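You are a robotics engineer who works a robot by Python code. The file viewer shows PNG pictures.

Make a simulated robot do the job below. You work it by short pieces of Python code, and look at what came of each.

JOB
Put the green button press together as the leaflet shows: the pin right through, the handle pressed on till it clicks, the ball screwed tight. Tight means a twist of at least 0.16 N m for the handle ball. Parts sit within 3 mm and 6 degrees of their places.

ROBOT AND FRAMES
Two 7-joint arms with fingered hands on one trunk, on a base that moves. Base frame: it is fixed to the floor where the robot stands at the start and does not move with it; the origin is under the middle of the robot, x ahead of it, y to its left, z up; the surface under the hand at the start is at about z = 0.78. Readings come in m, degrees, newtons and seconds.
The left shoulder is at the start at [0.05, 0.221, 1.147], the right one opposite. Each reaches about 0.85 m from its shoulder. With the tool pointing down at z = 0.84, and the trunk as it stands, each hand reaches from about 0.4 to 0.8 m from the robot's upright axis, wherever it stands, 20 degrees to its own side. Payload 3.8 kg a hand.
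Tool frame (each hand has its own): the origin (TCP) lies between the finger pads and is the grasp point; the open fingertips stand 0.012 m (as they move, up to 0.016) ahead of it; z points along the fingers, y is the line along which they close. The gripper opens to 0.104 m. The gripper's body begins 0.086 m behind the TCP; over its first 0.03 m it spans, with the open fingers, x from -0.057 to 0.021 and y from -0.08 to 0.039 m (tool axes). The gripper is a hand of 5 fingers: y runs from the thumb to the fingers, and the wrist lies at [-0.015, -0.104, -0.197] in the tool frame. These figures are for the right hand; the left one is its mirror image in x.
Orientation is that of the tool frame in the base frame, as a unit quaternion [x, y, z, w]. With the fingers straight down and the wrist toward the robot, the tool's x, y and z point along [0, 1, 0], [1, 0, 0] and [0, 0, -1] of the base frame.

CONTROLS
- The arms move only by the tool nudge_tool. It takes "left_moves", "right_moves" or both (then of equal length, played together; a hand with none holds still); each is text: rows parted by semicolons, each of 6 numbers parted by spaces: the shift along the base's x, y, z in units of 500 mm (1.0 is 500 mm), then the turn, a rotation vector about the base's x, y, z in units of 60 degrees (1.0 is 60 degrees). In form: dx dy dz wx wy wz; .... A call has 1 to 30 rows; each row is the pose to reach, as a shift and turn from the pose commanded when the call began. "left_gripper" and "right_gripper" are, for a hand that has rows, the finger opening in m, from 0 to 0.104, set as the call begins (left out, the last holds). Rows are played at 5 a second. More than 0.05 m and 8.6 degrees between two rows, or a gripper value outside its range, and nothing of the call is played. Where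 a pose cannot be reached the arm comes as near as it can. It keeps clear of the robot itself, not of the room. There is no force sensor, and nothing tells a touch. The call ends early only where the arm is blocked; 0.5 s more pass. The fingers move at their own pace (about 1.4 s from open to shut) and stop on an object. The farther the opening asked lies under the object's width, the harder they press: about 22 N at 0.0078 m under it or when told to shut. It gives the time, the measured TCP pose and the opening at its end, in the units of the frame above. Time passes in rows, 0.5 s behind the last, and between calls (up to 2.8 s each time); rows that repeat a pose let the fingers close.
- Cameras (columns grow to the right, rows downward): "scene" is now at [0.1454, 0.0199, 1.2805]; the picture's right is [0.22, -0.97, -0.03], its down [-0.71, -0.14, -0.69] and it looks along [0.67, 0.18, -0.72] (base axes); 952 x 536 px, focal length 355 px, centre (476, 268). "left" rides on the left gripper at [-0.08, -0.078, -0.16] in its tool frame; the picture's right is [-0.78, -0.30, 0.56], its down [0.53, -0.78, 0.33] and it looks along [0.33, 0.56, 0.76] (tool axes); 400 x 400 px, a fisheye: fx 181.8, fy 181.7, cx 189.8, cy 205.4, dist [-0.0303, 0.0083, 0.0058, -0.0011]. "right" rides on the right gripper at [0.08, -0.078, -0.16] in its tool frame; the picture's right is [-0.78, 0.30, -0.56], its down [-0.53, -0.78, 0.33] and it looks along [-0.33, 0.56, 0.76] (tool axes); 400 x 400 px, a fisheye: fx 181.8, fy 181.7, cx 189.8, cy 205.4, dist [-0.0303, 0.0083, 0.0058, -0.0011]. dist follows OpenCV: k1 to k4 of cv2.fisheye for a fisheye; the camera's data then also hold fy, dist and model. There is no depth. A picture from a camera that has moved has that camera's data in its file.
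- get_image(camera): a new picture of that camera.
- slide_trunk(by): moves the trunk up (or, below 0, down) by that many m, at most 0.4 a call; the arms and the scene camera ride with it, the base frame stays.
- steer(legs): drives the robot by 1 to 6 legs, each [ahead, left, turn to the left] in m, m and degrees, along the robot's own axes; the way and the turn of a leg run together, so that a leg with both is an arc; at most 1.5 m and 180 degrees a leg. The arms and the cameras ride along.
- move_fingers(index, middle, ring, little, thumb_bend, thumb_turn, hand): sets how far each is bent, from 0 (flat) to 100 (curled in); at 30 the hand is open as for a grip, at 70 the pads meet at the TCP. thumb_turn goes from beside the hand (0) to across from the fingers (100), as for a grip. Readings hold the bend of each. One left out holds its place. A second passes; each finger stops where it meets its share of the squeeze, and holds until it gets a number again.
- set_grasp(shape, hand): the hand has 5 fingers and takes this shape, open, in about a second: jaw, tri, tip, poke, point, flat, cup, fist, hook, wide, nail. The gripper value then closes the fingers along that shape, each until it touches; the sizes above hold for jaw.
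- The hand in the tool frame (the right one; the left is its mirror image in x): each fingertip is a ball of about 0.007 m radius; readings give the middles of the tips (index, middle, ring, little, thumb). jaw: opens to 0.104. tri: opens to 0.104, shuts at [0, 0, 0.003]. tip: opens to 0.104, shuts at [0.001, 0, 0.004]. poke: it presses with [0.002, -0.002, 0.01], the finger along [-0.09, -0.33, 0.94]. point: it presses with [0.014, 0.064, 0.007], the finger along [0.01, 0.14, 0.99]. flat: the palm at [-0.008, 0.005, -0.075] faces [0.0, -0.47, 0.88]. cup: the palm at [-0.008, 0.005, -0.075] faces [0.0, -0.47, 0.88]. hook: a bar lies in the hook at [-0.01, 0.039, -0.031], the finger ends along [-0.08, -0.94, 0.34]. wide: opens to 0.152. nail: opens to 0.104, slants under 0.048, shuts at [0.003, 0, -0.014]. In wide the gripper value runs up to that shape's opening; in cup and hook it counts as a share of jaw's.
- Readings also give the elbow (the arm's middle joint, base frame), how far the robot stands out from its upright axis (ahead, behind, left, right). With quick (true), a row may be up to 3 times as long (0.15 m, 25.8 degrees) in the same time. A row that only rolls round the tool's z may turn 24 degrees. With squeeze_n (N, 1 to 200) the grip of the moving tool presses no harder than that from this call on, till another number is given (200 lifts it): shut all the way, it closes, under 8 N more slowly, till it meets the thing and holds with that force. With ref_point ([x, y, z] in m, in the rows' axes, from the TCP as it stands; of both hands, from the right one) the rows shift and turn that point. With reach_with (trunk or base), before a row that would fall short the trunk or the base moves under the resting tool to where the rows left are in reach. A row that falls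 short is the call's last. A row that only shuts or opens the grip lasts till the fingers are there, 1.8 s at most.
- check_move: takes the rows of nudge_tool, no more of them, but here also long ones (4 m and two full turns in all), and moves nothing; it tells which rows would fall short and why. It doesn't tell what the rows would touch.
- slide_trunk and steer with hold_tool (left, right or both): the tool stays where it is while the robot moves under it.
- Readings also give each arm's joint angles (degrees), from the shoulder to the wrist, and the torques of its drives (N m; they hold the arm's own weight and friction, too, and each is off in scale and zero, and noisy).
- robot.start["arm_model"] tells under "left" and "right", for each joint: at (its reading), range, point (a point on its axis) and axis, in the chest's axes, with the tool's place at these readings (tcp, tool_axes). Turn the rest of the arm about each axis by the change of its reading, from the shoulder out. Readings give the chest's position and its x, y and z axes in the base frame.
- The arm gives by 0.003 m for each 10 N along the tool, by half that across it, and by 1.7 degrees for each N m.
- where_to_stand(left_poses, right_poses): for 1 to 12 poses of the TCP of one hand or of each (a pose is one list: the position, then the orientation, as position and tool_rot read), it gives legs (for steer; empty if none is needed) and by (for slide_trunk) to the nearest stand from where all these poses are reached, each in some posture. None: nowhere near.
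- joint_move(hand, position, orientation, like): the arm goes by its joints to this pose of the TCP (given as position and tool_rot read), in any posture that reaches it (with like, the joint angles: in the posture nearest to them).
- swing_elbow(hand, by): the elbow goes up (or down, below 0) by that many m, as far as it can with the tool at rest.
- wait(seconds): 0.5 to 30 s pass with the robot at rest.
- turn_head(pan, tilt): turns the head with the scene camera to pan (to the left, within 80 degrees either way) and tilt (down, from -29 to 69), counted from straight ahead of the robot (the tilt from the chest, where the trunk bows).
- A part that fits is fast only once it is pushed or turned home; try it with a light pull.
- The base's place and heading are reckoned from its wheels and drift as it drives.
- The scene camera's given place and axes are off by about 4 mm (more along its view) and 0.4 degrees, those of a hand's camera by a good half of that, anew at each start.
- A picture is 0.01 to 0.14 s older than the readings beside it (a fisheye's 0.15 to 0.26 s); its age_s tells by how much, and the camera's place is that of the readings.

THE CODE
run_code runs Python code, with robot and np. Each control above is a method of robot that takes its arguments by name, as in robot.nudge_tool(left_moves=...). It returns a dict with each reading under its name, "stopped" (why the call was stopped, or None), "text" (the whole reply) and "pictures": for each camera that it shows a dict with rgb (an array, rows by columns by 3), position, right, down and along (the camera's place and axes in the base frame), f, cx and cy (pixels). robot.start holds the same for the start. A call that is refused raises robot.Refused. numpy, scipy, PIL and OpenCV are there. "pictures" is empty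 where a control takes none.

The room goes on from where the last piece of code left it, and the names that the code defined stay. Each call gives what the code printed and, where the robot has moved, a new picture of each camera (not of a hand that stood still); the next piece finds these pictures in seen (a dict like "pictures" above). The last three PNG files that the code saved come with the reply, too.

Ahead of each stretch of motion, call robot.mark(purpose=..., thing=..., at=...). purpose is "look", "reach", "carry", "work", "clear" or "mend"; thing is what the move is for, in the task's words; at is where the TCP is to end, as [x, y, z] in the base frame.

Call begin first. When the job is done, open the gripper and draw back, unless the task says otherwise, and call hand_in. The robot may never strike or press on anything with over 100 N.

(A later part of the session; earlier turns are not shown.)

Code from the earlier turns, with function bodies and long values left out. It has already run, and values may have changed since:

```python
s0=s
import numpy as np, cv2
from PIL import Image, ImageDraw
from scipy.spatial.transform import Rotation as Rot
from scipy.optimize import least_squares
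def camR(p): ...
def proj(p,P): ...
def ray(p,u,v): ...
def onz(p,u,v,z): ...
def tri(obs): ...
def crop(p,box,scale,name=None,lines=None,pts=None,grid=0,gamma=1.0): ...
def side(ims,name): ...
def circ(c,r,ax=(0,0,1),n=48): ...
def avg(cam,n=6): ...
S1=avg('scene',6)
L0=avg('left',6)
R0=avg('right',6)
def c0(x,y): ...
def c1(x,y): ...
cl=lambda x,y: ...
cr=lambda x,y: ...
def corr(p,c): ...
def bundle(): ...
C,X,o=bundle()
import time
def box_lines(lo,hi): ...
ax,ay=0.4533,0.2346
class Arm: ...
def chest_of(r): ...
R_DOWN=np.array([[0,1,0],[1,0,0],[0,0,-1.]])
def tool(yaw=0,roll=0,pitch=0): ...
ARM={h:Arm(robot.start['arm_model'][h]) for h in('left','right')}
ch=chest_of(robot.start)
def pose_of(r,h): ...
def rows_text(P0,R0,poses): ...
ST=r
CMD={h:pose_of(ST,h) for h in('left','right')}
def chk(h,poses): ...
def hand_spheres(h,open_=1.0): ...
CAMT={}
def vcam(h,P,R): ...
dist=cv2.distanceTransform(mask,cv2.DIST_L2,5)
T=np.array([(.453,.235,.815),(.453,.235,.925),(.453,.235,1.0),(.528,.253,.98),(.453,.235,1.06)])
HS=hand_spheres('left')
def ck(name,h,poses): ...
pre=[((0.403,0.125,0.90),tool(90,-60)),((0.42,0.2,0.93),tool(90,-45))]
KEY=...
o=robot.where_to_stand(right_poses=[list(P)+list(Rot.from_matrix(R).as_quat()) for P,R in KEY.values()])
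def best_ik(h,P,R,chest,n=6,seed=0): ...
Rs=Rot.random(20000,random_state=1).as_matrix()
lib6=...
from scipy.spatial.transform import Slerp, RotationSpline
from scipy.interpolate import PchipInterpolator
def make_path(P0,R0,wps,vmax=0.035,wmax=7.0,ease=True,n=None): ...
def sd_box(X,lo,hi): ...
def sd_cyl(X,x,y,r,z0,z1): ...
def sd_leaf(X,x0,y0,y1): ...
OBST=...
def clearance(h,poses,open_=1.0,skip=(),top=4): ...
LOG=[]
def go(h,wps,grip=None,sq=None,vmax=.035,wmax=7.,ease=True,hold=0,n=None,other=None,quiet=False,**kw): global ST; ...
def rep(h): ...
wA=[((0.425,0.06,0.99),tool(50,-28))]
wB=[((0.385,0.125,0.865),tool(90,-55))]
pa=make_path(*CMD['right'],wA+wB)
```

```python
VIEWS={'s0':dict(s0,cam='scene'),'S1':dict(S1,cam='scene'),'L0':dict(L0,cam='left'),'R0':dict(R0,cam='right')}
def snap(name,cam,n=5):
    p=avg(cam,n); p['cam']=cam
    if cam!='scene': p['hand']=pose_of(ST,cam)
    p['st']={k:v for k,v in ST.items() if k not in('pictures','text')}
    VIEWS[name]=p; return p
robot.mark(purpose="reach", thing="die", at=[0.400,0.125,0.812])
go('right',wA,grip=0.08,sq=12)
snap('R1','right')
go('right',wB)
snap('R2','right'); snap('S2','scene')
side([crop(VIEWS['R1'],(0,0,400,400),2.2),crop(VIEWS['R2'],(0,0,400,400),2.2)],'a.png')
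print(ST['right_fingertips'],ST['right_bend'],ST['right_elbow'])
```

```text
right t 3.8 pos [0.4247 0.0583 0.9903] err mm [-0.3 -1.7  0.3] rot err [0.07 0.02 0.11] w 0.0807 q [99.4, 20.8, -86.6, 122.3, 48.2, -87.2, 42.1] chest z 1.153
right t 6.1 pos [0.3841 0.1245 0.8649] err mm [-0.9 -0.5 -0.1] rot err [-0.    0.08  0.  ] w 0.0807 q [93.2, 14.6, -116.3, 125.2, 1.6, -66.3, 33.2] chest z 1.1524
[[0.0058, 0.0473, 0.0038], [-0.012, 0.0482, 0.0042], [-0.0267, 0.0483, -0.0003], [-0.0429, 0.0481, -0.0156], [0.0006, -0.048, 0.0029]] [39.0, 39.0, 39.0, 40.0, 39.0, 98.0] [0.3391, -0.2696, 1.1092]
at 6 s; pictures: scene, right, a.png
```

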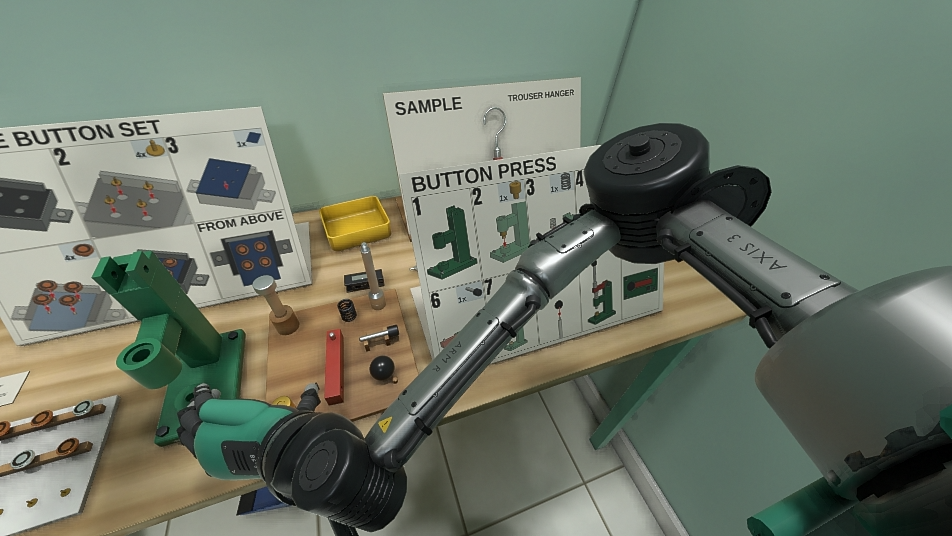

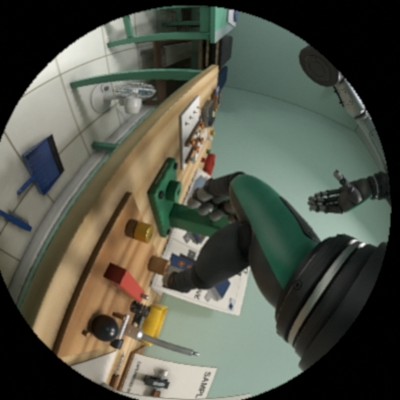

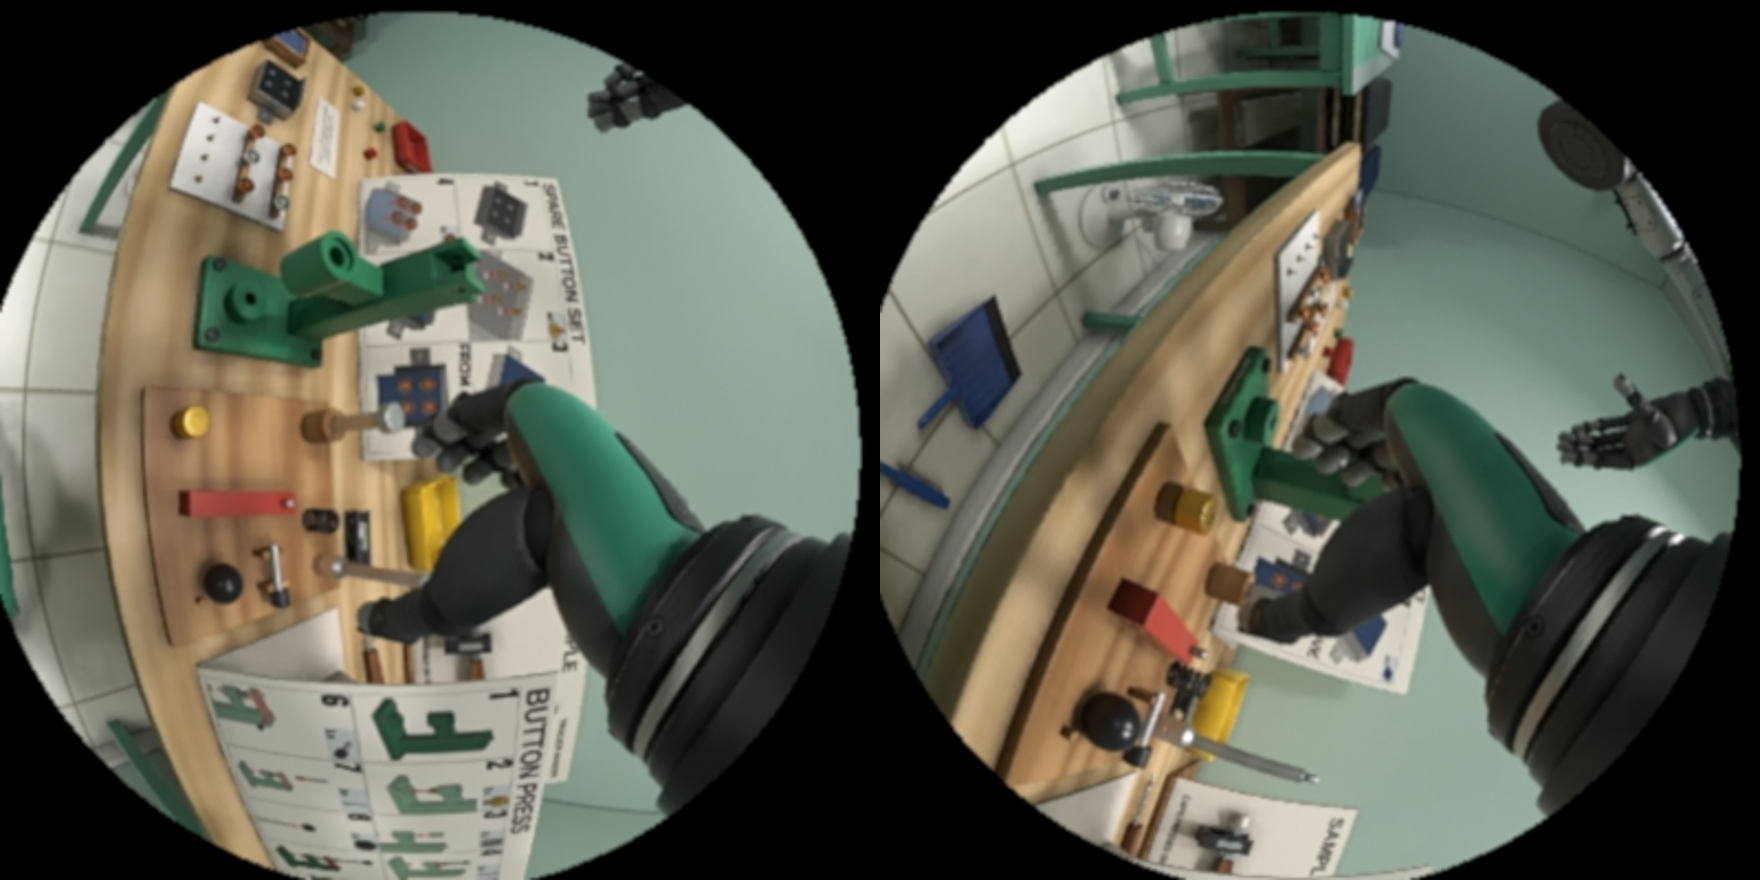

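```python
lib7=r'''
from scipy.ndimage import map_coordinates
def Rz(a): c,s=np.cos(a),np.sin(a); return np.array([[c,-s,0],[s,c,0],[0,0,1.]])
def cyl(name,R,o,r,z0,z1,rims=(1,1),sil=1,solid=1): return dict(n=name,t='cyl',R=R,o=o,r=r,z0=z0,z1=z1,rims=rims,sil=sil,solid=solid)
def ring(name,R,o,r,z,arc=None): return dict(n=name,t='ring',R=R,o=o,r=r,z=z,solid=0,arc=arc)
def box(name,R,o,lo,hi,skip=(),solid=1): return dict(n=name,t='box',R=R,o=o,lo=np.array(lo),hi=np.array(hi),skip=skip,solid=solid)
def sph(name,o,r,edges=1): return dict(n=name,t='sph',o=o,r=r,solid=1,edges=edges)
BOXE=[(a,s1,s2) for a in range(3) for s1 in(0,1) for s2 in(0,1)]  # axis, side of next axis, side of the one after
_T=np.linspace(0,2*np.pi,36,endpoint=False); _U=np.linspace(.12,.88,9)
def samples(pr,cpos):
    t=pr['t']; X=[];D=[]
    if t=='sph':
        if not pr['edges']: return np.zeros((0,3)),np.zeros((0,3))
        v=pr['o']-cpos; d=np.linalg.norm(v); v/=d; a=np.cross(v,[.1,.2,1]); a/=np.linalg.norm(a); b=np.cross(v,a); r=pr['r']
        c=np.cos(_T)[:,None]; s=np.sin(_T)[:,None]
        return pr['o']-v*r*r/d+r*np.sqrt(1-r*r/d/d)*(c*a+s*b),-s*a+c*b
    R,o=pr['R'],pr['o']; c,s=np.cos(_T),np.sin(_T); z=np.zeros_like(_T)
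    if t=='ring':
        X.append(np.c_[pr['r']*c,pr['r']*s,z+pr['z']]); D.append(np.c_[-s,c,z])
    elif t=='cyl':
        for k,zz in enumerate((pr['z0'],pr['z1'])):
            if pr['rims'][k]: X.append(np.c_[pr['r']*c,pr['r']*s,z+zz]); D.append(np.c_[-s,c,z])
        if pr['sil']:
            q=R.T@(cpos-o); a=np.arctan2(q[1],q[0]); b=np.arccos(min(.999,pr['r']/np.hypot(q[0],q[1])))
            U=np.linspace(.1,.9,9*pr['sil'])
            for an in(a+b,a-b):
                X.append(np.c_[U*0+pr['r']*np.cos(an),U*0+pr['r']*np.sin(an),pr['z0']+U*(pr['z1']-pr['z0'])]); D.append(np.tile([0,0,1.],(len(U),1)))
    elif t=='box':
        lh=(pr['lo'],pr['hi'])
        for a,s1,s2 in BOXE:
            if pr['skip']=='all' or '%s%d%d'%('xyz'[a],s1,s2) in pr['skip']: continue
            P=np.zeros((len(_U),3)); P[:,a]=lh[0][a]+_U*(lh[1][a]-lh[0][a]); P[:,(a+1)%3]=lh[s1][(a+1)%3]; P[:,(a+2)%3]=lh[s2][(a+2)%3]
            X.append(P); D.append(np.tile(np.eye(3)[a],(len(_U),1)))
    if not X: return np.zeros((0,3)),np.zeros((0,3))
    return np.concatenate(X)@R.T+o,np.concatenate(D)@R.T
def blocked(pr,c,X,e):
    """segment c->X passes through the solid grown by e"""
    if pr['t']=='sph':
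        d=X-c; t=np.clip(((pr['o']-c)@d.T)/(d*d).sum(1),0,1); return np.linalg.norm(c+t[:,None]*d-pr['o'],axis=1)<pr['r']+e
    o=pr['R'].T@(c-pr['o']); d=(X-c)@pr['R']; d=np.where(np.abs(d)<1e-12,1e-12,d)
    if pr['t']=='box':
        a=(pr['lo']-e-o)/d; b=(pr['hi']+e-o)/d; t0=np.minimum(a,b).max(1); t1=np.maximum(a,b).min(1)
    else:
        a=(pr['z0']-e-o[2])/d[:,2]; b=(pr['z1']+e-o[2])/d[:,2]; t0=np.minimum(a,b); t1=np.maximum(a,b)
        A=d[:,0]**2+d[:,1]**2; B=o[0]*d[:,0]+o[1]*d[:,1]; Cc=o[0]**2+o[1]**2-(pr['r']+e)**2; di=B*B-A*Cc; sq=np.sqrt(np.maximum(di,0))
        t0=np.maximum(t0,np.where(di>0,(-B-sq)/A,9)); t1=np.minimum(t1,(-B+sq)/A)
    return (t0<t1)&(t0<1)&(t1>0)
def view(p,target,half,size=500,up=(0,0,1),name=None,lines=None,dots=None,gamma=1.0,pts=None):
    """upright pinhole resample of picture p round a 3D target; half = half width at the target in m"""
    c=np.asarray(p['position']); a=np.asarray(target,float)-c; d=np.linalg.norm(a); a/=d
    r=np.cross(a,up); r/=np.linalg.norm(r); dn=np.cross(a,r); f=size/2*d/half
    u,v=np.meshgrid(np.arange(size)+.5-size/2,np.arange(size)+.5-size/2)
    uv=proj(p,c+a+u[...,None]/f*r+v[...,None]/f*dn)-.5
    im=cv2.remap(p['rgb'].astype(np.float32),uv[...,0].astype(np.float32),uv[...,1].astype(np.float32),cv2.INTER_CUBIC)
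    im=255*(np.clip(im,0,255)/255)**gamma
    q=dict(position=c,right=r,down=dn,along=a,f=f,cx=size/2,cy=size/2,rgb=im)
    I=Image.fromarray(im.astype(np.uint8)); dr=ImageDraw.Draw(I)
    for L in lines or []: dr.line([tuple(x) for x in proj(q,L)],fill=(255,0,255))
    if dots is not None:
        for x,y in proj(q,dots): dr.rectangle([x-1,y-1,x,y],fill=(255,0,255))
    for P in pts or []:
        x,y=proj(q,P); dr.line([x-5,y,x+5,y],fill=(0,255,255)); dr.line([x,y-5,x,y+5],fill=(0,255,255))
    if name: I.save(name)
    I.cam=q
    return I
def find_edges(p,uv,n,rng_):
    s=np.arange(-rng_-1,rng_+1.01,.25); tg=np.c_[-n[:,1],n[:,0]]; prof=0
    if 'coef' not in p:
        from scipy.ndimage import spline_filter
        p['coef']=[spline_filter(p['rgb'][...,k].astype(float),3) for k in range(3)]
    for tt in(-.7,0,.7):
        Q=uv[:,None,:]+s[None,:,None]*n[:,None,:]+tt*tg[:,None,:]-.5
        prof=prof+np.stack([map_coordinates(p['coef'][k],[Q[...,1],Q[...,0]],order=3,prefilter=False,mode='nearest') for k in range(3)],-1)/3
    g=np.linalg.norm(prof[:,4:]-prof[:,:-4],axis=-1); sg=s[2:-2]
    pk=np.zeros_like(g,bool); pk[:,1:-1]=(g[:,1:-1]>=g[:,:-2])&(g[:,1:-1]>g[:,2:])
    sc=np.where(pk,g*np.exp(-.5*(sg/(rng_*.7))**2),0); i=np.clip(sc.argmax(1),1,g.shape[1]-2); k=np.arange(len(i))
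    a,b,c=g[k,i-1],g[k,i],g[k,i+1]; den=a-2*b+c
    off=sg[i]+.25*np.clip(.5*(a-c)/np.where(den<-1e-9,den,-1),-.5,.5)
    return off,np.where(sc.max(1)>0,b,0)
'''
exec(lib7); open('lib.py','a').write(lib7)
p=corr(VIEWS['R2'],C['right']); P,R=p['hand']; S=hand_spheres('right',.78)
L=[circ(P+R@s_[:3],s_[3],P+R@s_[:3]-p['position'],16) for s_ in S[:-3]]
a=crop(p,(120,130,400,400),3,lines=L)
b=view(p,(.4031,.1247,.808),.03,400,gamma=.7); c=view(corr(VIEWS['R1'],C['right']),(.4031,.1247,.808),.03,400,gamma=.7)
side([a,Image.fromarray(np.vstack([np.array(b),np.array(c)]))],'a.png')
side([view(p,(.4219,-.0057,.808),.04,450,gamma=.6),view(corr(VIEWS['R1'],C['right']),(.4219,-.0057,.808),.04,450,gamma=.6),view(p,(.549,-.019,.865),.09,450)],'b.png')
```

```text
at 6 s; pictures: a.png, b.png
```

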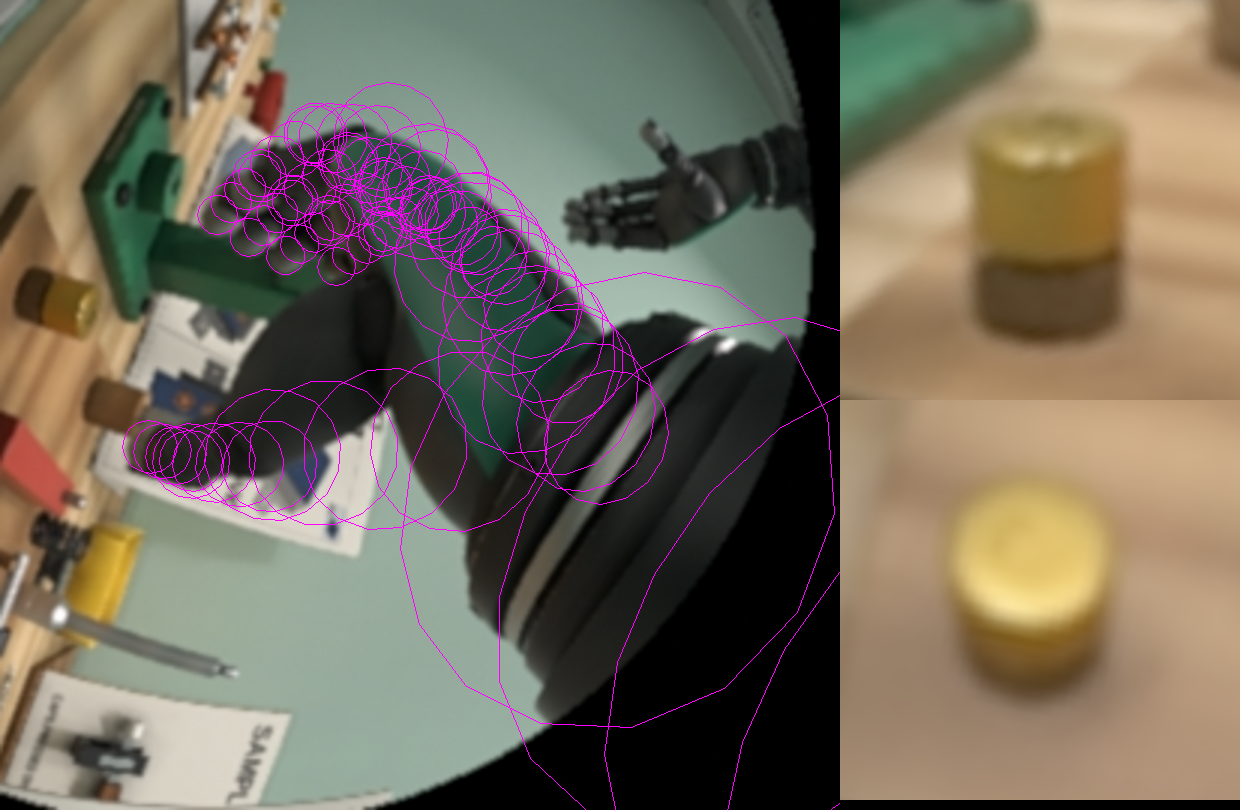

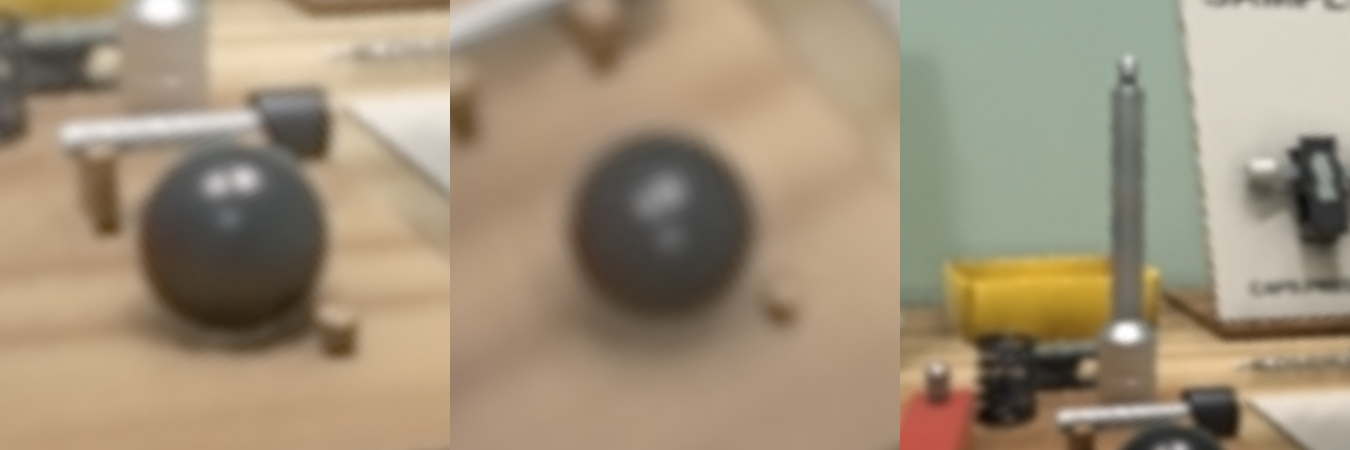

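```python
lib8=r'''
def hand_spheres(h,open_=1.0,tips=None):
    S=[]
    def cap(a,b,r,n=4):
        for t in np.linspace(0,1,n): S.append(np.r_[np.array(a)*(1-t)+np.array(b)*t,r])
    op=np.broadcast_to(open_,5)
    for i,(x,dz) in enumerate(((.006,0),(-.011,0),(-.028,-.004),(-.045,-.018))):
        yt=.007+.052*op[i]; xb=x*1.15+.004; y1=.026+.036*op[i]; y2=.042+.018*op[i]
        cap((x,yt,.004+dz),(x,y1,-.014+dz),.0075); cap((x,y1,-.014+dz),(x,y2,-.045+dz*.6),.009); cap((x,y2,-.045+dz*.6),(xb,.022,-.082),.010)
        cap((xb,.02,-.088),(xb*.8-.003,-.04,-.125),.014)
    yt=-.007-.052*op[4]; y1=-.022-.036*op[4]; y2=-.03-.018*op[4]
    cap((0,yt,.003),(0,y1,-.016),.008); cap((0,y1,-.016),(0,y2,-.042),.011); cap((0,y2,-.042),(0,-.012,-.085),.017)
    cap((-.015,-.05,-.125),(-.015,-.104,-.197),.042)
    cap((.08,-.078,-.16),(.03,-.085,-.17),.022,3)
    S=np.array(S)
    if h=='left': S[:,0]*=-1
    return S
def tiltR(a,b,yaw=0): return Rot.from_rotvec([a,b,0]).as_matrix()@Rz(yaw)
def press_prims(m):
    R=Rz(m['p.yaw']); o=np.array([m['p.x'],m['p.y'],m['p.z']]); g=lambda k:m['pd.'+k]   # origin: boss top, on the ram axis
    w,s=g('cw'),g('sw')
    Ry=R@np.array([[1,0,0],[0,0,1],[0,-1,0.]])  # local z = press y
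    hp=o+R@[g('hx'),0,g('hz')]
    return [cyl('boss',R,o,g('rb'),g('zb'),0),ring('bosshole',R,o,g('rh'),0),
     cyl('guide',R,o,g('rg'),g('g0'),g('g1')),ring('recess',R,o,g('rr'),g('g1')),ring('bore',R,o,g('rbo'),g('g2')),
     box('arm',R,o,(0.017,-g('aw'),g('a0')),(g('c0'),g('aw'),g('a1')),skip=('y00','y10','z00','z01')),
     box('column',R,o,(g('c0'),-w,g('zb')),(g('c1'),w,g('zf')),skip=('x01','x11','y11')),
     box('cheekR',R,o,(g('c0'),-w,g('zf')),(g('c2'),-s,g('zt')),skip=('x00','y00','y01','z10','z11')),
     box('cheekL',R,o,(g('c0'),s,g('zf')),(g('c2'),w,g('zt')),skip=('x10','y00','y01','z10','z11')),
     box('back',R,o,(g('c3'),-w,g('zf')),(g('c1'),w,g('zk')),skip=('x00','x10','y00','y01','z00','z01')),
     ring('pinholeR',Ry,hp,g('hr'),-w),ring('pinholeLi',Ry,hp,g('hr'),s),ring('pinholeL',Ry,hp,g('hr'),w),
     box('base',R,o,(g('b0'),-g('bw'),g('zb')-.016),(g('b1'),g('bw'),g('zb')),skip='all')]
def part_frame(m,n): return tiltR(m[n+'.a'],m[n+'.b'],m.get(n+'.yaw',0)),np.array([m[n+'.x'],m[n+'.y'],m[n+'.z']])
def part_prims(m,kind,R,o):
    g=lambda k:m[kind+'d.'+k]
    if kind=='die': return [cyl('die',R,o,g('r'),-g('h'),0),cyl('diestem',R,o,g('rs'),-g('h')-g('hs'),-g('h'),rims=(1,0))]
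    if kind=='ram': return [cyl('ramhead',R,o,g('r'),-g('h'),0),cyl('ram',R,o,g('rs'),-g('L'),-g('h'),rims=(1,0),sil=3)]
    if kind=='spring': return [cyl('spring',R,o,g('r'),0,g('h'),sil=2)]
    if kind=='handle': return [cyl('socket',R,o,g('r'),0,g('h'),rims=(1,0)),cyl('rod',R,o,g('rs'),g('h'),g('L'),rims=(0,1),sil=3),cyl('thread',R,o,g('rt'),g('L'),g('L')+g('ht'),rims=(0,1))]
    if kind=='ball': return [sph('ball',o,g('r'))]
    if kind=='pin':
        Ry=R@np.array([[1,0,0],[0,0,1],[0,-1,0.]])
        return [cyl('pinhead',Ry,o,g('r'),-g('h'),0),cyl('pin',Ry,o,g('rs'),0,g('L'),rims=(0,1),sil=2)]
    if kind=='lever':   # origin: middle of the top face, x toward the hole end
        Ry=R@np.array([[1,0,0],[0,0,1],[0,-1,0.]]); hp=o+R@[g('hx'),0,-g('hz')]
        return [box('lever',R,o,(-g('L')/2,-g('w'),-g('h')),(g('L')/2,g('w'),0)),cyl('stud',R,o+R@[g('sx'),0,0],g('sr'),0,g('sh'),rims=(0,1)),
                ring('levhole',Ry,hp,g('hr'),g('w')),ring('levhole',Ry,hp,g('hr'),-g('w'))]
def prims_of(m,p):
    """p['items']: names such as die0 (fixed in the room) or die1@right (fixed in that hand)"""
    out=press_prims(m)
    for it in p['items']:
        n=it.split('@')[0]; kind=n.rstrip('0123456789'); R,o=part_frame(m,n)
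        if '@' in it:
            P,Rh=pose_of(p['st'],it.split('@')[1]); P0,R0=GRASP[n]; Dl=Rh@R0.T; R=Dl@R; o=P+Dl@(o-P0)
        q=part_prims(m,kind,R,o)
        for x in q: x['item']=n
        out+=q
        if n=='die0': out.append(cyl('dieholder',R,o,m['hold.dr'],m['tray.z']-o[2],-m['died.h'],rims=(1,0)))
        if n=='ram0': out.append(cyl('ramholder',R,o,m['hold.rr'],m['tray.z']-o[2],m['tray.z']+m['hold.rh']-o[2]))
    return out
GRASP={}
def cam_of(m,k):
    p=VIEWS[k]; c=np.array([m['%s.c%d'%(p['cam'],i)] for i in range(6)])+np.array([m.get('v_%s.c%d'%(k,i),0) for i in range(6)])
    q=corr(p,c); sh=p.get('stand')
    if sh:
        Rs=Rz(m[sh+'.yaw']); ctr=np.array([.45,.235,0]); q['position']=ctr+Rs@(q['position']-ctr)+[m[sh+'.x'],m[sh+'.y'],m[sh+'.z']]
        for a in('right','down','along'): q[a]=Rs@q[a]
    return q
def occluders(p):
    S=[]; st=p.get('st')
    if st is None: return np.zeros((0,4))
    for h in('left','right'):
        P,R=pose_of(st,h); tp=np.array(st[h+'_fingertips']); op=np.clip((np.abs(tp[:,1])-.007)/.052,0,1.2)
        H=hand_spheres(h,op)
        if p['cam']==h: H=H[:-3]
        S.append(np.c_[P+H[:,:3]@R.T,H[:,3]+.002])
        if p['cam']!=h:
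            J=ARM[h].fk(np.radians(st[h+'_joint angles']),chest_of(st))[2]
            S.append(np.array([np.r_[J[3]*(1-t)+J[5]*t,.04] for t in np.linspace(0,1,14)]+[np.r_[J[5],.07],np.r_[J[6],.06],np.r_[J[3],.08]]))
    return np.concatenate(S)
def all_samples(prs,c):
    r=[samples(q,c) for q in prs]
    return np.concatenate([x[0] for x in r]),np.concatenate([x[1] for x in r]),np.concatenate([np.full(len(x[0]),i) for i,x in enumerate(r)])
def visible(m,k,only=None):
    p=VIEWS[k]; q=cam_of(m,k); c=q['position']; prs=prims_of(m,p); X,D,idx=all_samples(prs,c); ok=np.ones(len(X),bool)
    for i,pr in enumerate(prs):
        if not pr['solid']: continue
        own=idx==i; ok&=~blocked(pr,c,X,-.00012)
        far=np.linalg.norm(X-c,axis=1)[:,None]; Xn=c+(X-c)*(1-.006/far)
        ok&=own|~blocked(pr,c,Xn,.0003)|np.array([prs[j].get('item')==pr.get('item') for j in idx])
    for i,pr in enumerate(prs):
        if pr['n']=='bore':   # only where seen through the recess
            g1=prs[i-1]; t=(g1['o'][2]+g1['z']-c[2])/(X[:,2]-c[2]+1e-12); Y=c+(X-c)*t[:,None]
            sel=idx==i; ok[sel]=(np.linalg.norm(Y[sel,:2]-g1['o'][:2],axis=1)<g1['r']-.002)&(c[2]>g1['o'][2]+g1['z']+.02)
            for p2 in prs:
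                if p2['solid'] and p2['n'] not in('guide','arm'): ok[sel]&=~blocked(p2,c,X[sel],.001)
    d=X-c
    for s in occluders(p):
        t=np.clip(((s[:3]-c)@d.T)/(d*d).sum(1),0,1); ok&=np.linalg.norm(c+t[:,None]*d-s[:3],axis=1)>s[3]
    uv=proj(q,X); H,W=p['rgb'].shape[:2]
    ok&=(uv[:,0]>4)&(uv[:,1]>4)&(uv[:,0]<W-4)&(uv[:,1]<H-4)&((X-c)@q['along']>0.02)
    if p['cam']!='scene': ok&=np.hypot(uv[:,0]-190,uv[:,1]-205)<188
    names=np.array([pr['n'] for pr in prs])[idx]
    if only is not None: ok&=np.isin(names,only)
    if p.get('drop'): ok&=~np.isin(names,p['drop'])
    t=proj(q,X+D*1e-4)-uv; tn=np.linalg.norm(t,axis=1); ok&=tn>1e-4*0.15*p['f']/np.linalg.norm(d,axis=1)
    t/=np.maximum(tn,1e-12)[:,None]
    return X,uv,np.c_[t[:,1],-t[:,0]],ok,names
SIG={}
def fit(m,views,free,ranges=(2.5,1.5,1.2),only=None,gmin=7,verbose=True,prior=None):
    m=dict(m); m0=dict(prior or m); free=[k for k in m if any(k==f or (f.endswith('*') and k.startswith(f[:-1])) for f in free)]
    def sg(k):
        if k in SIG: return SIG[k]
        if k.startswith('v_'): return .0007 if k[-1] in'012' else .0003
        if '.c' in k and k.split('.')[0] in('scene','left','right'): return (.007 if k[-1] in'012' else .004)*(1 if k[0]=='s' else .6)
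        return .05 if k.split('.')[1] in('a','b','yaw') else .004
    sig=np.array([sg(k) for k in free]); x0=np.array([0 if (k.startswith('v_') or k.split('.')[0] in('scene','left','right')) else m0[k] for k in free])
    for rg in ranges:
        E={}
        for k in views:
            X,uv,n,ok,names=visible(m,k,only); i=np.where(ok)[0]
            if not len(i): continue
            off,g=find_edges(VIEWS[k],uv[i],n[i],rg); s=g>gmin; i=i[s]
            E[k]=(i,n[i],uv[i]+off[s,None]*n[i],np.clip(g[s]/30,0,1)**.5/.45,names[i])
        def resv(mm,k):
            i,n,tg,w,_=E[k]; q=cam_of(mm,k); X=all_samples(prims_of(mm,VIEWS[k]),q['position'])[0]
            return ((proj(q,X[i])-tg)*n).sum(1)*w
        for it in range(3):
            x=np.array([m[k] for k in free]); H=np.diag(1/sig**2); b=-(x-x0)/sig**2
            for k in E:
                r=resv(m,k); J=np.zeros((len(r),len(free))); its=[t.split('@')[0] for t in VIEWS[k]['items']]
                for j,f in enumerate(free):
                    h=f.split('.')[0]
                    if (h.startswith('v_') and h!='v_'+k) or (h in('scene','left','right') and h!=VIEWS[k]['cam']) or (h[-1].isdigit() and not h.startswith(('v_','stand')) and h not in its): continue
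                    mm=dict(m); mm[f]+=1e-5; J[:,j]=(resv(mm,k)-r)/1e-5
                w=0.35/(1+r*r); H+=(J*w[:,None]).T@J; b-=(J*w[:,None]).T@r
            dx=np.linalg.solve(H,b)
            for f,v in zip(free,x+dx): m[f]=v
    sd=dict(zip(free,np.sqrt(np.diag(np.linalg.inv(H)))))
    if verbose: print('median px:',{k:(len(E[k][0]),round(float(np.median(np.abs(resv(m,k)/E[k][3]))),2)) for k in E if len(E[k][0])})
    return m,sd
def show(m,pre,sd=None):
    for p_ in pre:
        print(p_,' '.join('%s=%.1f%s'%(k.split('.')[1],np.degrees(v) if k.split('.')[1] in('a','b','yaw') else v*1000,'(%.1f)'%(np.degrees(sd[k]) if k.split('.')[1] in('a','b','yaw') else sd[k]*1000) if sd and k in sd else '') for k,v in m.items() if k.split('.')[0]==p_))
def ov(m,k,target,half,size=450,gamma=.8,only=None,dots=True,**kw):
    X,uv,n,ok,_=visible(m,k,only); return view(cam_of(m,k),target,half,size,dots=X[ok] if dots else None,gamma=gamma,**kw)
def setp(m,n,x,y,z,a=0,b=0,yaw=None):
    m.update({n+'.x':x,n+'.y':y,n+'.z':z,n+'.a':a,n+'.b':b})
    if yaw is not None: m[n+'.yaw']=yaw
def addview(m,k):
    for i in range(6): m.setdefault('v_%s.c%d'%(k,i),0.)
'''
exec(lib8); open('lib.py','a').write(lib8)
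M={'p.x':.4533,'p.y':.2346,'p.z':.8173,'p.yaw':0.,'tray.z':.791,'hold.dr':.011,'hold.rr':.0165,'hold.rh':.032}
def dims(n,**k): M.update({n+'.'+a:v/1000 for a,v in k.items()})
dims('pd',rb=19,zb=-16,rh=5.5,rg=20,g0=63,g1=108,rr=14,rbo=8,g2=105,aw=12,a0=70,a1=102,c0=58,c1=97,c2=90,c3=88,cw=18.5,sw=9,zf=150,zt=174.5,zk=168,hx=74.6,hz=162,hr=4,b0=-39,b1=112,bw=44)
dims('died',r=12,h=17,rs=5,hs=12); dims('ramd',r=13.5,h=10,rs=7.5,L=105); dims('springd',r=12,h=33); dims('handled',r=11.5,h=28,rs=6.2,L=132,rt=3.5,ht=12)
dims('balld',r=16.8); dims('pind',r=8,h=15,rs=3.5,L=44); dims('leverd',L=103,w=8,h=22,sx=-40,sr=4,sh=13,hx=38,hz=11,hr=4)
setp(M,'die0',.4031,.1247,.8209); setp(M,'ram0',.5539,.1249,.8971); setp(M,'spring0',.543,.0303,.791); setp(M,'handle0',.5491,-.0191,.791)
setp(M,'ball0',.4219,-.0057,.808); setp(M,'pin0',.4789,-.026,.811,yaw=0.); setp(M,'lever0',.449,.0548,.813,yaw=np.pi)
for c in C:
    for i in range(6): M['%s.c%d'%(c,i)]=C[c][i]
ITEMS=['die0','ram0','spring0','handle0','ball0','pin0','lever0']
for k in VIEWS: VIEWS[k]['items']=list(ITEMS); addview(M,k)
ims=[ov(M,k,(.49,.235,.90),.115,520) for k in('S1','R1','R0')]; side(ims,'a.png')
ims=[ov(M,k,(.48,.05,.83),.13,780) for k in('S1','R1')]; side(ims,'b.png')
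```

```text
at 6 s; pictures: a.png, b.png
```

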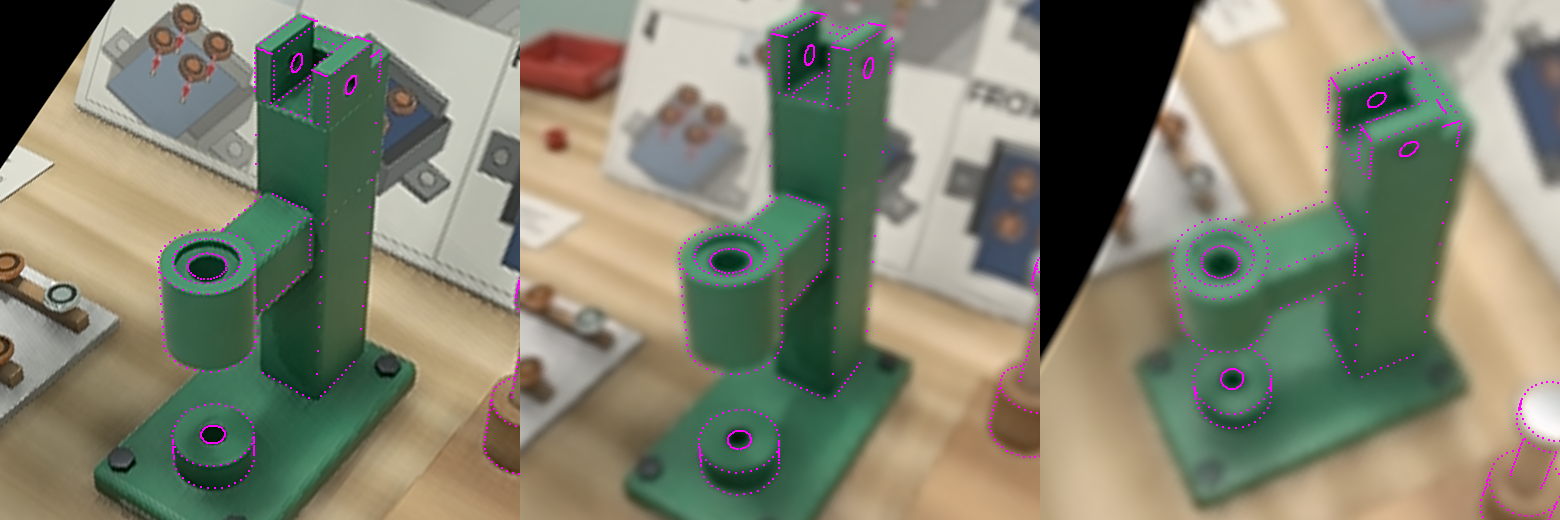

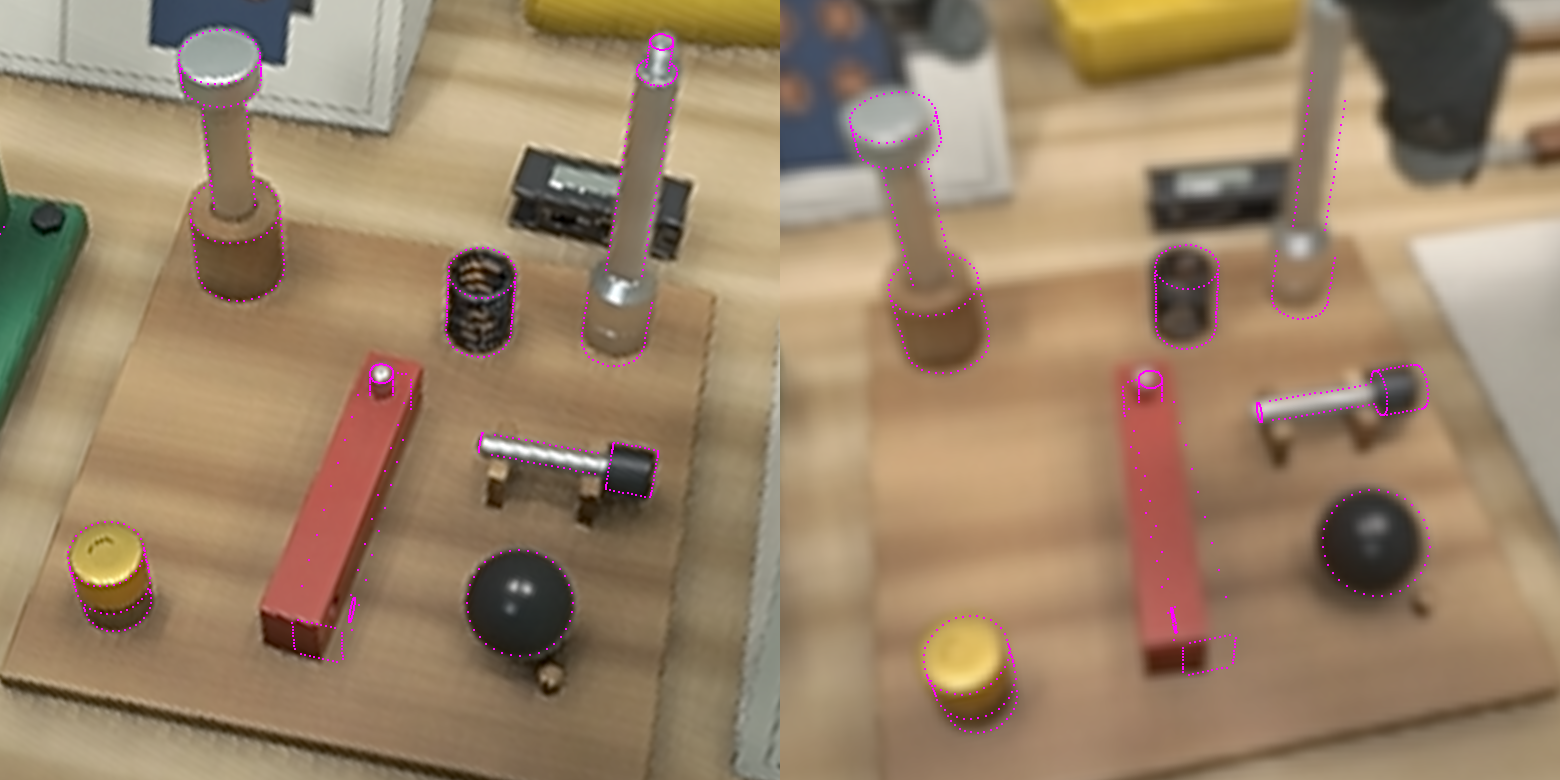

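```python
setp(M,'lever0',.4505,.0592,.813,yaw=np.radians(174)); M['leverd.L']=.106
for n in ITEMS: SIG[n+'.a']=SIG[n+'.b']=.003
SIG['pin0.a']=.03
V=['s0','S1','L0','R0','R1','R2']
t=time.time()
M1,sd=fit(M,V,['scene.*','left.*','right.*','p.*']+[n+'.*' for n in ITEMS],ranges=(3,2))
M1,sd=fit(M1,V,['*'],ranges=(2,1.5,1.2)); print(time.time()-t)
show(M1,['p','pd','tray','hold','die0','died','ram0','ramd','spring0','springd','handle0','handled','ball0','balld','pin0','pind','lever0','leverd','scene','left','right']+['v_'+k for k in V],sd)
side([ov(M1,k,(.49,.235,.90),.115,520) for k in('S1','R1','R2')],'a.png')
side([ov(M1,k,(.48,.05,.83),.12,700) for k in('R2','R1')],'b.png')
```

```text
median px: {'s0': (1428, 0.42), 'S1': (1397, 0.51), 'L0': (1269, 0.39), 'R0': (1364, 0.36), 'R1': (1276, 0.51), 'R2': (800, 0.6)}
median px: {'s0': (1452, 0.15), 'S1': (1428, 0.18), 'L0': (1264, 0.29), 'R0': (1322, 0.25), 'R1': (1265, 0.2), 'R2': (843, 0.26)}
80.6930558681488
p x=454.9(0.6) y=235.2(0.7) z=814.4(0.9) yaw=0.5(0.2)
pd rb=18.6(0.1) zb=-17.6(0.3) rh=5.8(0.1) rg=19.9(0.1) g0=64.3(0.4) g1=107.9(0.3) rr=13.6(0.1) rbo=7.7(0.1) g2=103.9(0.3) aw=13.1(0.1) a0=69.9(0.5) a1=100.8(0.3) c0=58.8(0.2) c1=102.4(0.4) c2=90.3(0.4) c3=86.0(0.6) cw=18.8(0.1) sw=10.6(0.1) zf=149.4(0.4) zt=175.5(0.4) zk=167.9(0.5) hx=74.3(0.3) hz=161.5(0.4) hr=4.1(0.1) b0=-39.0(4.0) b1=112.0(4.0) bw=44.0(4.0)
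tray z=788.6(0.9)
hold dr=11.6(0.1) rr=16.8(0.1) rh=33.9(0.4)
die0 x=405.1(0.5) y=125.4(0.6) z=817.5(0.8) a=-0.0(0.2) b=0.0(0.2)
died r=11.3(0.1) h=15.4(0.3) rs=5.0(4.0) hs=12.0(4.0)
ram0 x=555.5(0.6) y=126.1(0.7) z=895.0(0.8) a=-0.0(0.1) b=-0.0(0.1)
ramd r=13.6(0.1) h=11.7(0.5) rs=8.0(0.1) L=105.0(4.0)
spring0 x=545.1(0.6) y=31.1(0.6) z=789.8(0.9) a=-0.0(0.2) b=-0.1(0.2)
springd r=11.8(0.1) h=29.8(0.4)
handle0 x=555.5(0.7) y=-18.8(0.6) z=789.0(1.0) a=0.1(0.1) b=-0.2(0.1)
handled r=12.5(0.2) h=28.0(4.0) rs=6.9(0.1) L=128.8(0.7) rt=3.0(0.1) ht=12.6(0.3)
ball0 x=424.2(0.6) y=-4.8(0.5) z=804.0(0.9) a=0.0(0.2) b=0.0(0.2)
balld r=16.9(0.1)
pin0 x=480.7(0.6) y=-23.8(0.6) z=807.7(0.8) a=2.0(0.5) b=0.0(0.2) yaw=0.0(0.5)
pind r=8.1(0.1) h=15.6(0.2) rs=1.7(0.1) L=41.9(0.2)
lever0 x=453.1(0.6) y=59.0(0.6) z=811.7(0.9) a=0.0(0.2) b=0.1(0.1) yaw=174.5(0.1)
leverd L=109.6(0.4) w=9.6(0.1) h=22.7(0.4) sx=-38.9(0.4) sr=3.2(0.1) sh=11.3(0.4) hx=45.2(0.5) hz=1.6(0.6) hr=1.7(0.3)
scene c0=0.1(1.2) c1=-0.2(1.4) c2=-5.0(1.6) c3=-3.6(0.7) c4=1.6(0.9) c5=0.6(0.9)
left c0=2.2(2.1) c1=6.6(1.8) c2=1.4(1.7) c3=1.6(1.0) c4=-0.0(0.9) c5=0.8(1.2)
right c0=1.9(1.6) c1=2.5(1.2) c2=-4.3(1.3) c3=0.0(0.8) c4=-0.5(0.6) c5=2.3(0.7)
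v_s0 c0=-0.0(0.6) c1=-0.4(0.6) c2=0.1(0.6) c3=0.2(0.3) c4=-0.0(0.3) c5=-0.0(0.3)
v_S1 c0=0.0(0.6) c1=0.4(0.6) c2=-0.1(0.6) c3=-0.2(0.3) c4=0.0(0.3) c5=0.0(0.3)
v_L0 c0=0.1(0.7) c1=0.2(0.7) c2=0.0(0.7) c3=0.0(0.3) c4=-0.0(0.3) c5=0.0(0.3)
v_R0 c0=-0.8(0.6) c1=-0.3(0.6) c2=-0.5(0.6) c3=0.2(0.3) c4=-0.3(0.3) c5=-0.1(0.3)
v_R1 c0=1.3(0.6) c1=1.1(0.6) c2=0.7(0.6) c3=-0.5(0.2) c4=0.6(0.2) c5=-0.3(0.2)
v_R2 c0=-0.5(0.6) c1=-0.7(0.7) c2=-0.3(0.7) c3=0.3(0.3) c4=-0.3(0.3) c5=0.4(0.3)
at 6 s; pictures: a.png, b.png
```

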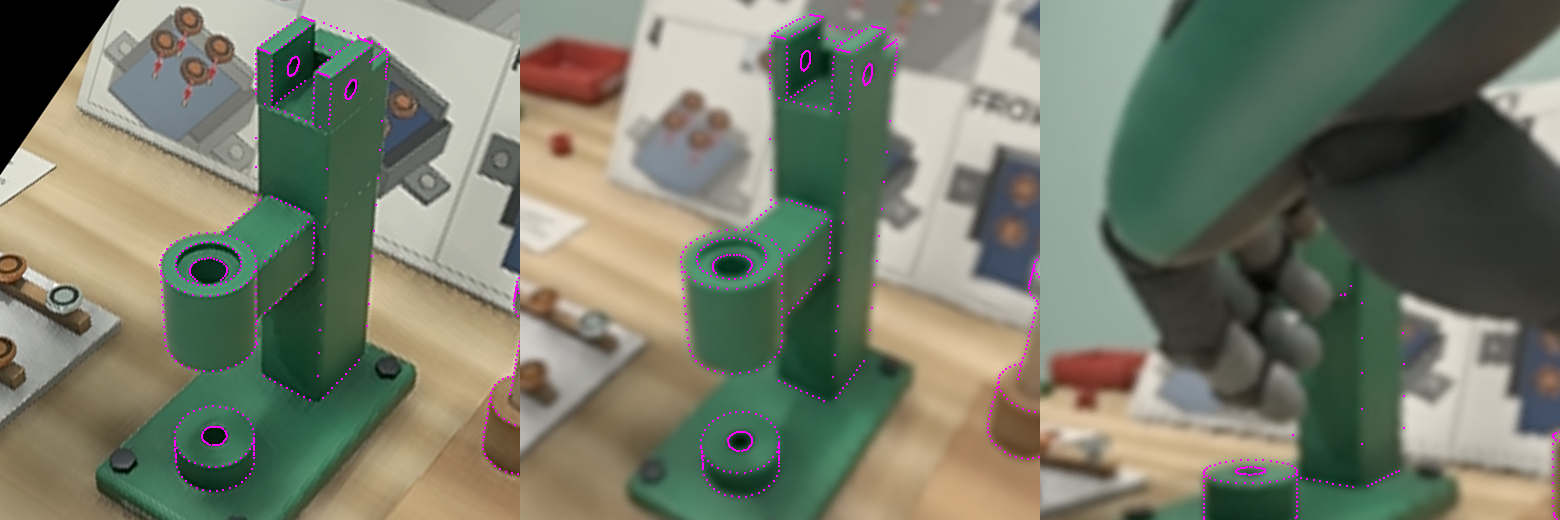

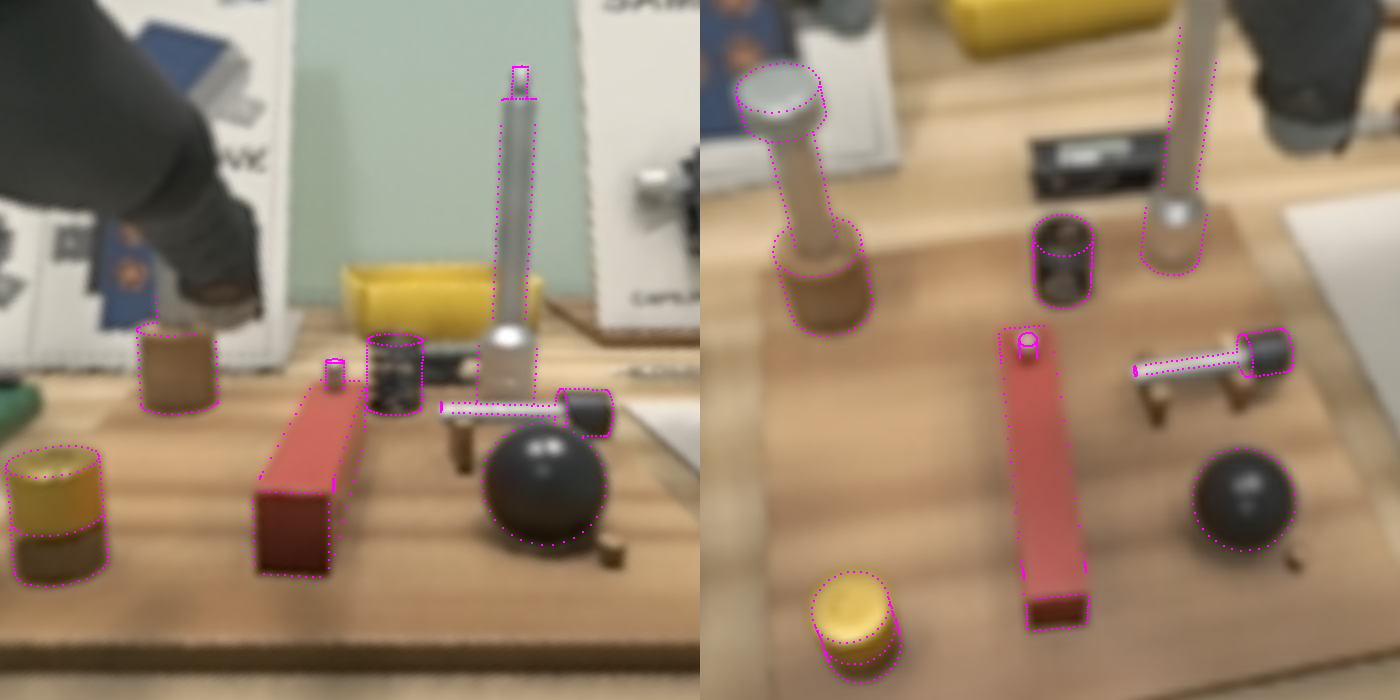

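```python
M=M1; M['pind.rs']=.0035; M['leverd.hz']=.0113; M['leverd.hr']=.004; M['leverd.hx']=.0435; M['pd.rbo']=.0085; M['pd.g2']=.1045
OFF={h:np.zeros(3) for h in('left','right')}
OFF['right']=np.array([.0007,.0005,0])
Rd=tool(90,-50)
go('right',[(np.array([.4016,.1257,.8107])+OFF['right'],Rd)],vmax=.015,grip=0.07)
snap('R3','right'); VIEWS['R3']['items']=list(ITEMS); addview(M,'R3')
P,R=pose_of(ST,'right'); tips=P+np.array(ST['right_fingertips'])@R.T; print(tips,ST['right_bend'])
q=cam_of(M,'R3')
side([ov(M,'R3',(.405,.1254,.808),.06,700,pts=list(tips)),ov(M,'R3',(.455,.235,.83),.06,700)],'a.png')
```

```text
right t 7.5 pos [0.4014 0.1259 0.8112] err mm [-0.9 -0.3  0.5] rot err [-0.31 -0.05 -0.15] w 0.0709 q [88.8, 14.2, -118.8, 116.5, 0.0, -58.0, 35.5] chest z 1.1535
[[0.401  0.1682 0.8035]
 [0.4114 0.1694 0.8168]
 [0.419  0.1688 0.8315]
 [0.4191 0.1699 0.8525]
 [0.4038 0.0828 0.8092]] [43.0, 43.0, 43.0, 43.0, 43.0, 99.0]
at 8 s; pictures: scene, right, a.png
```

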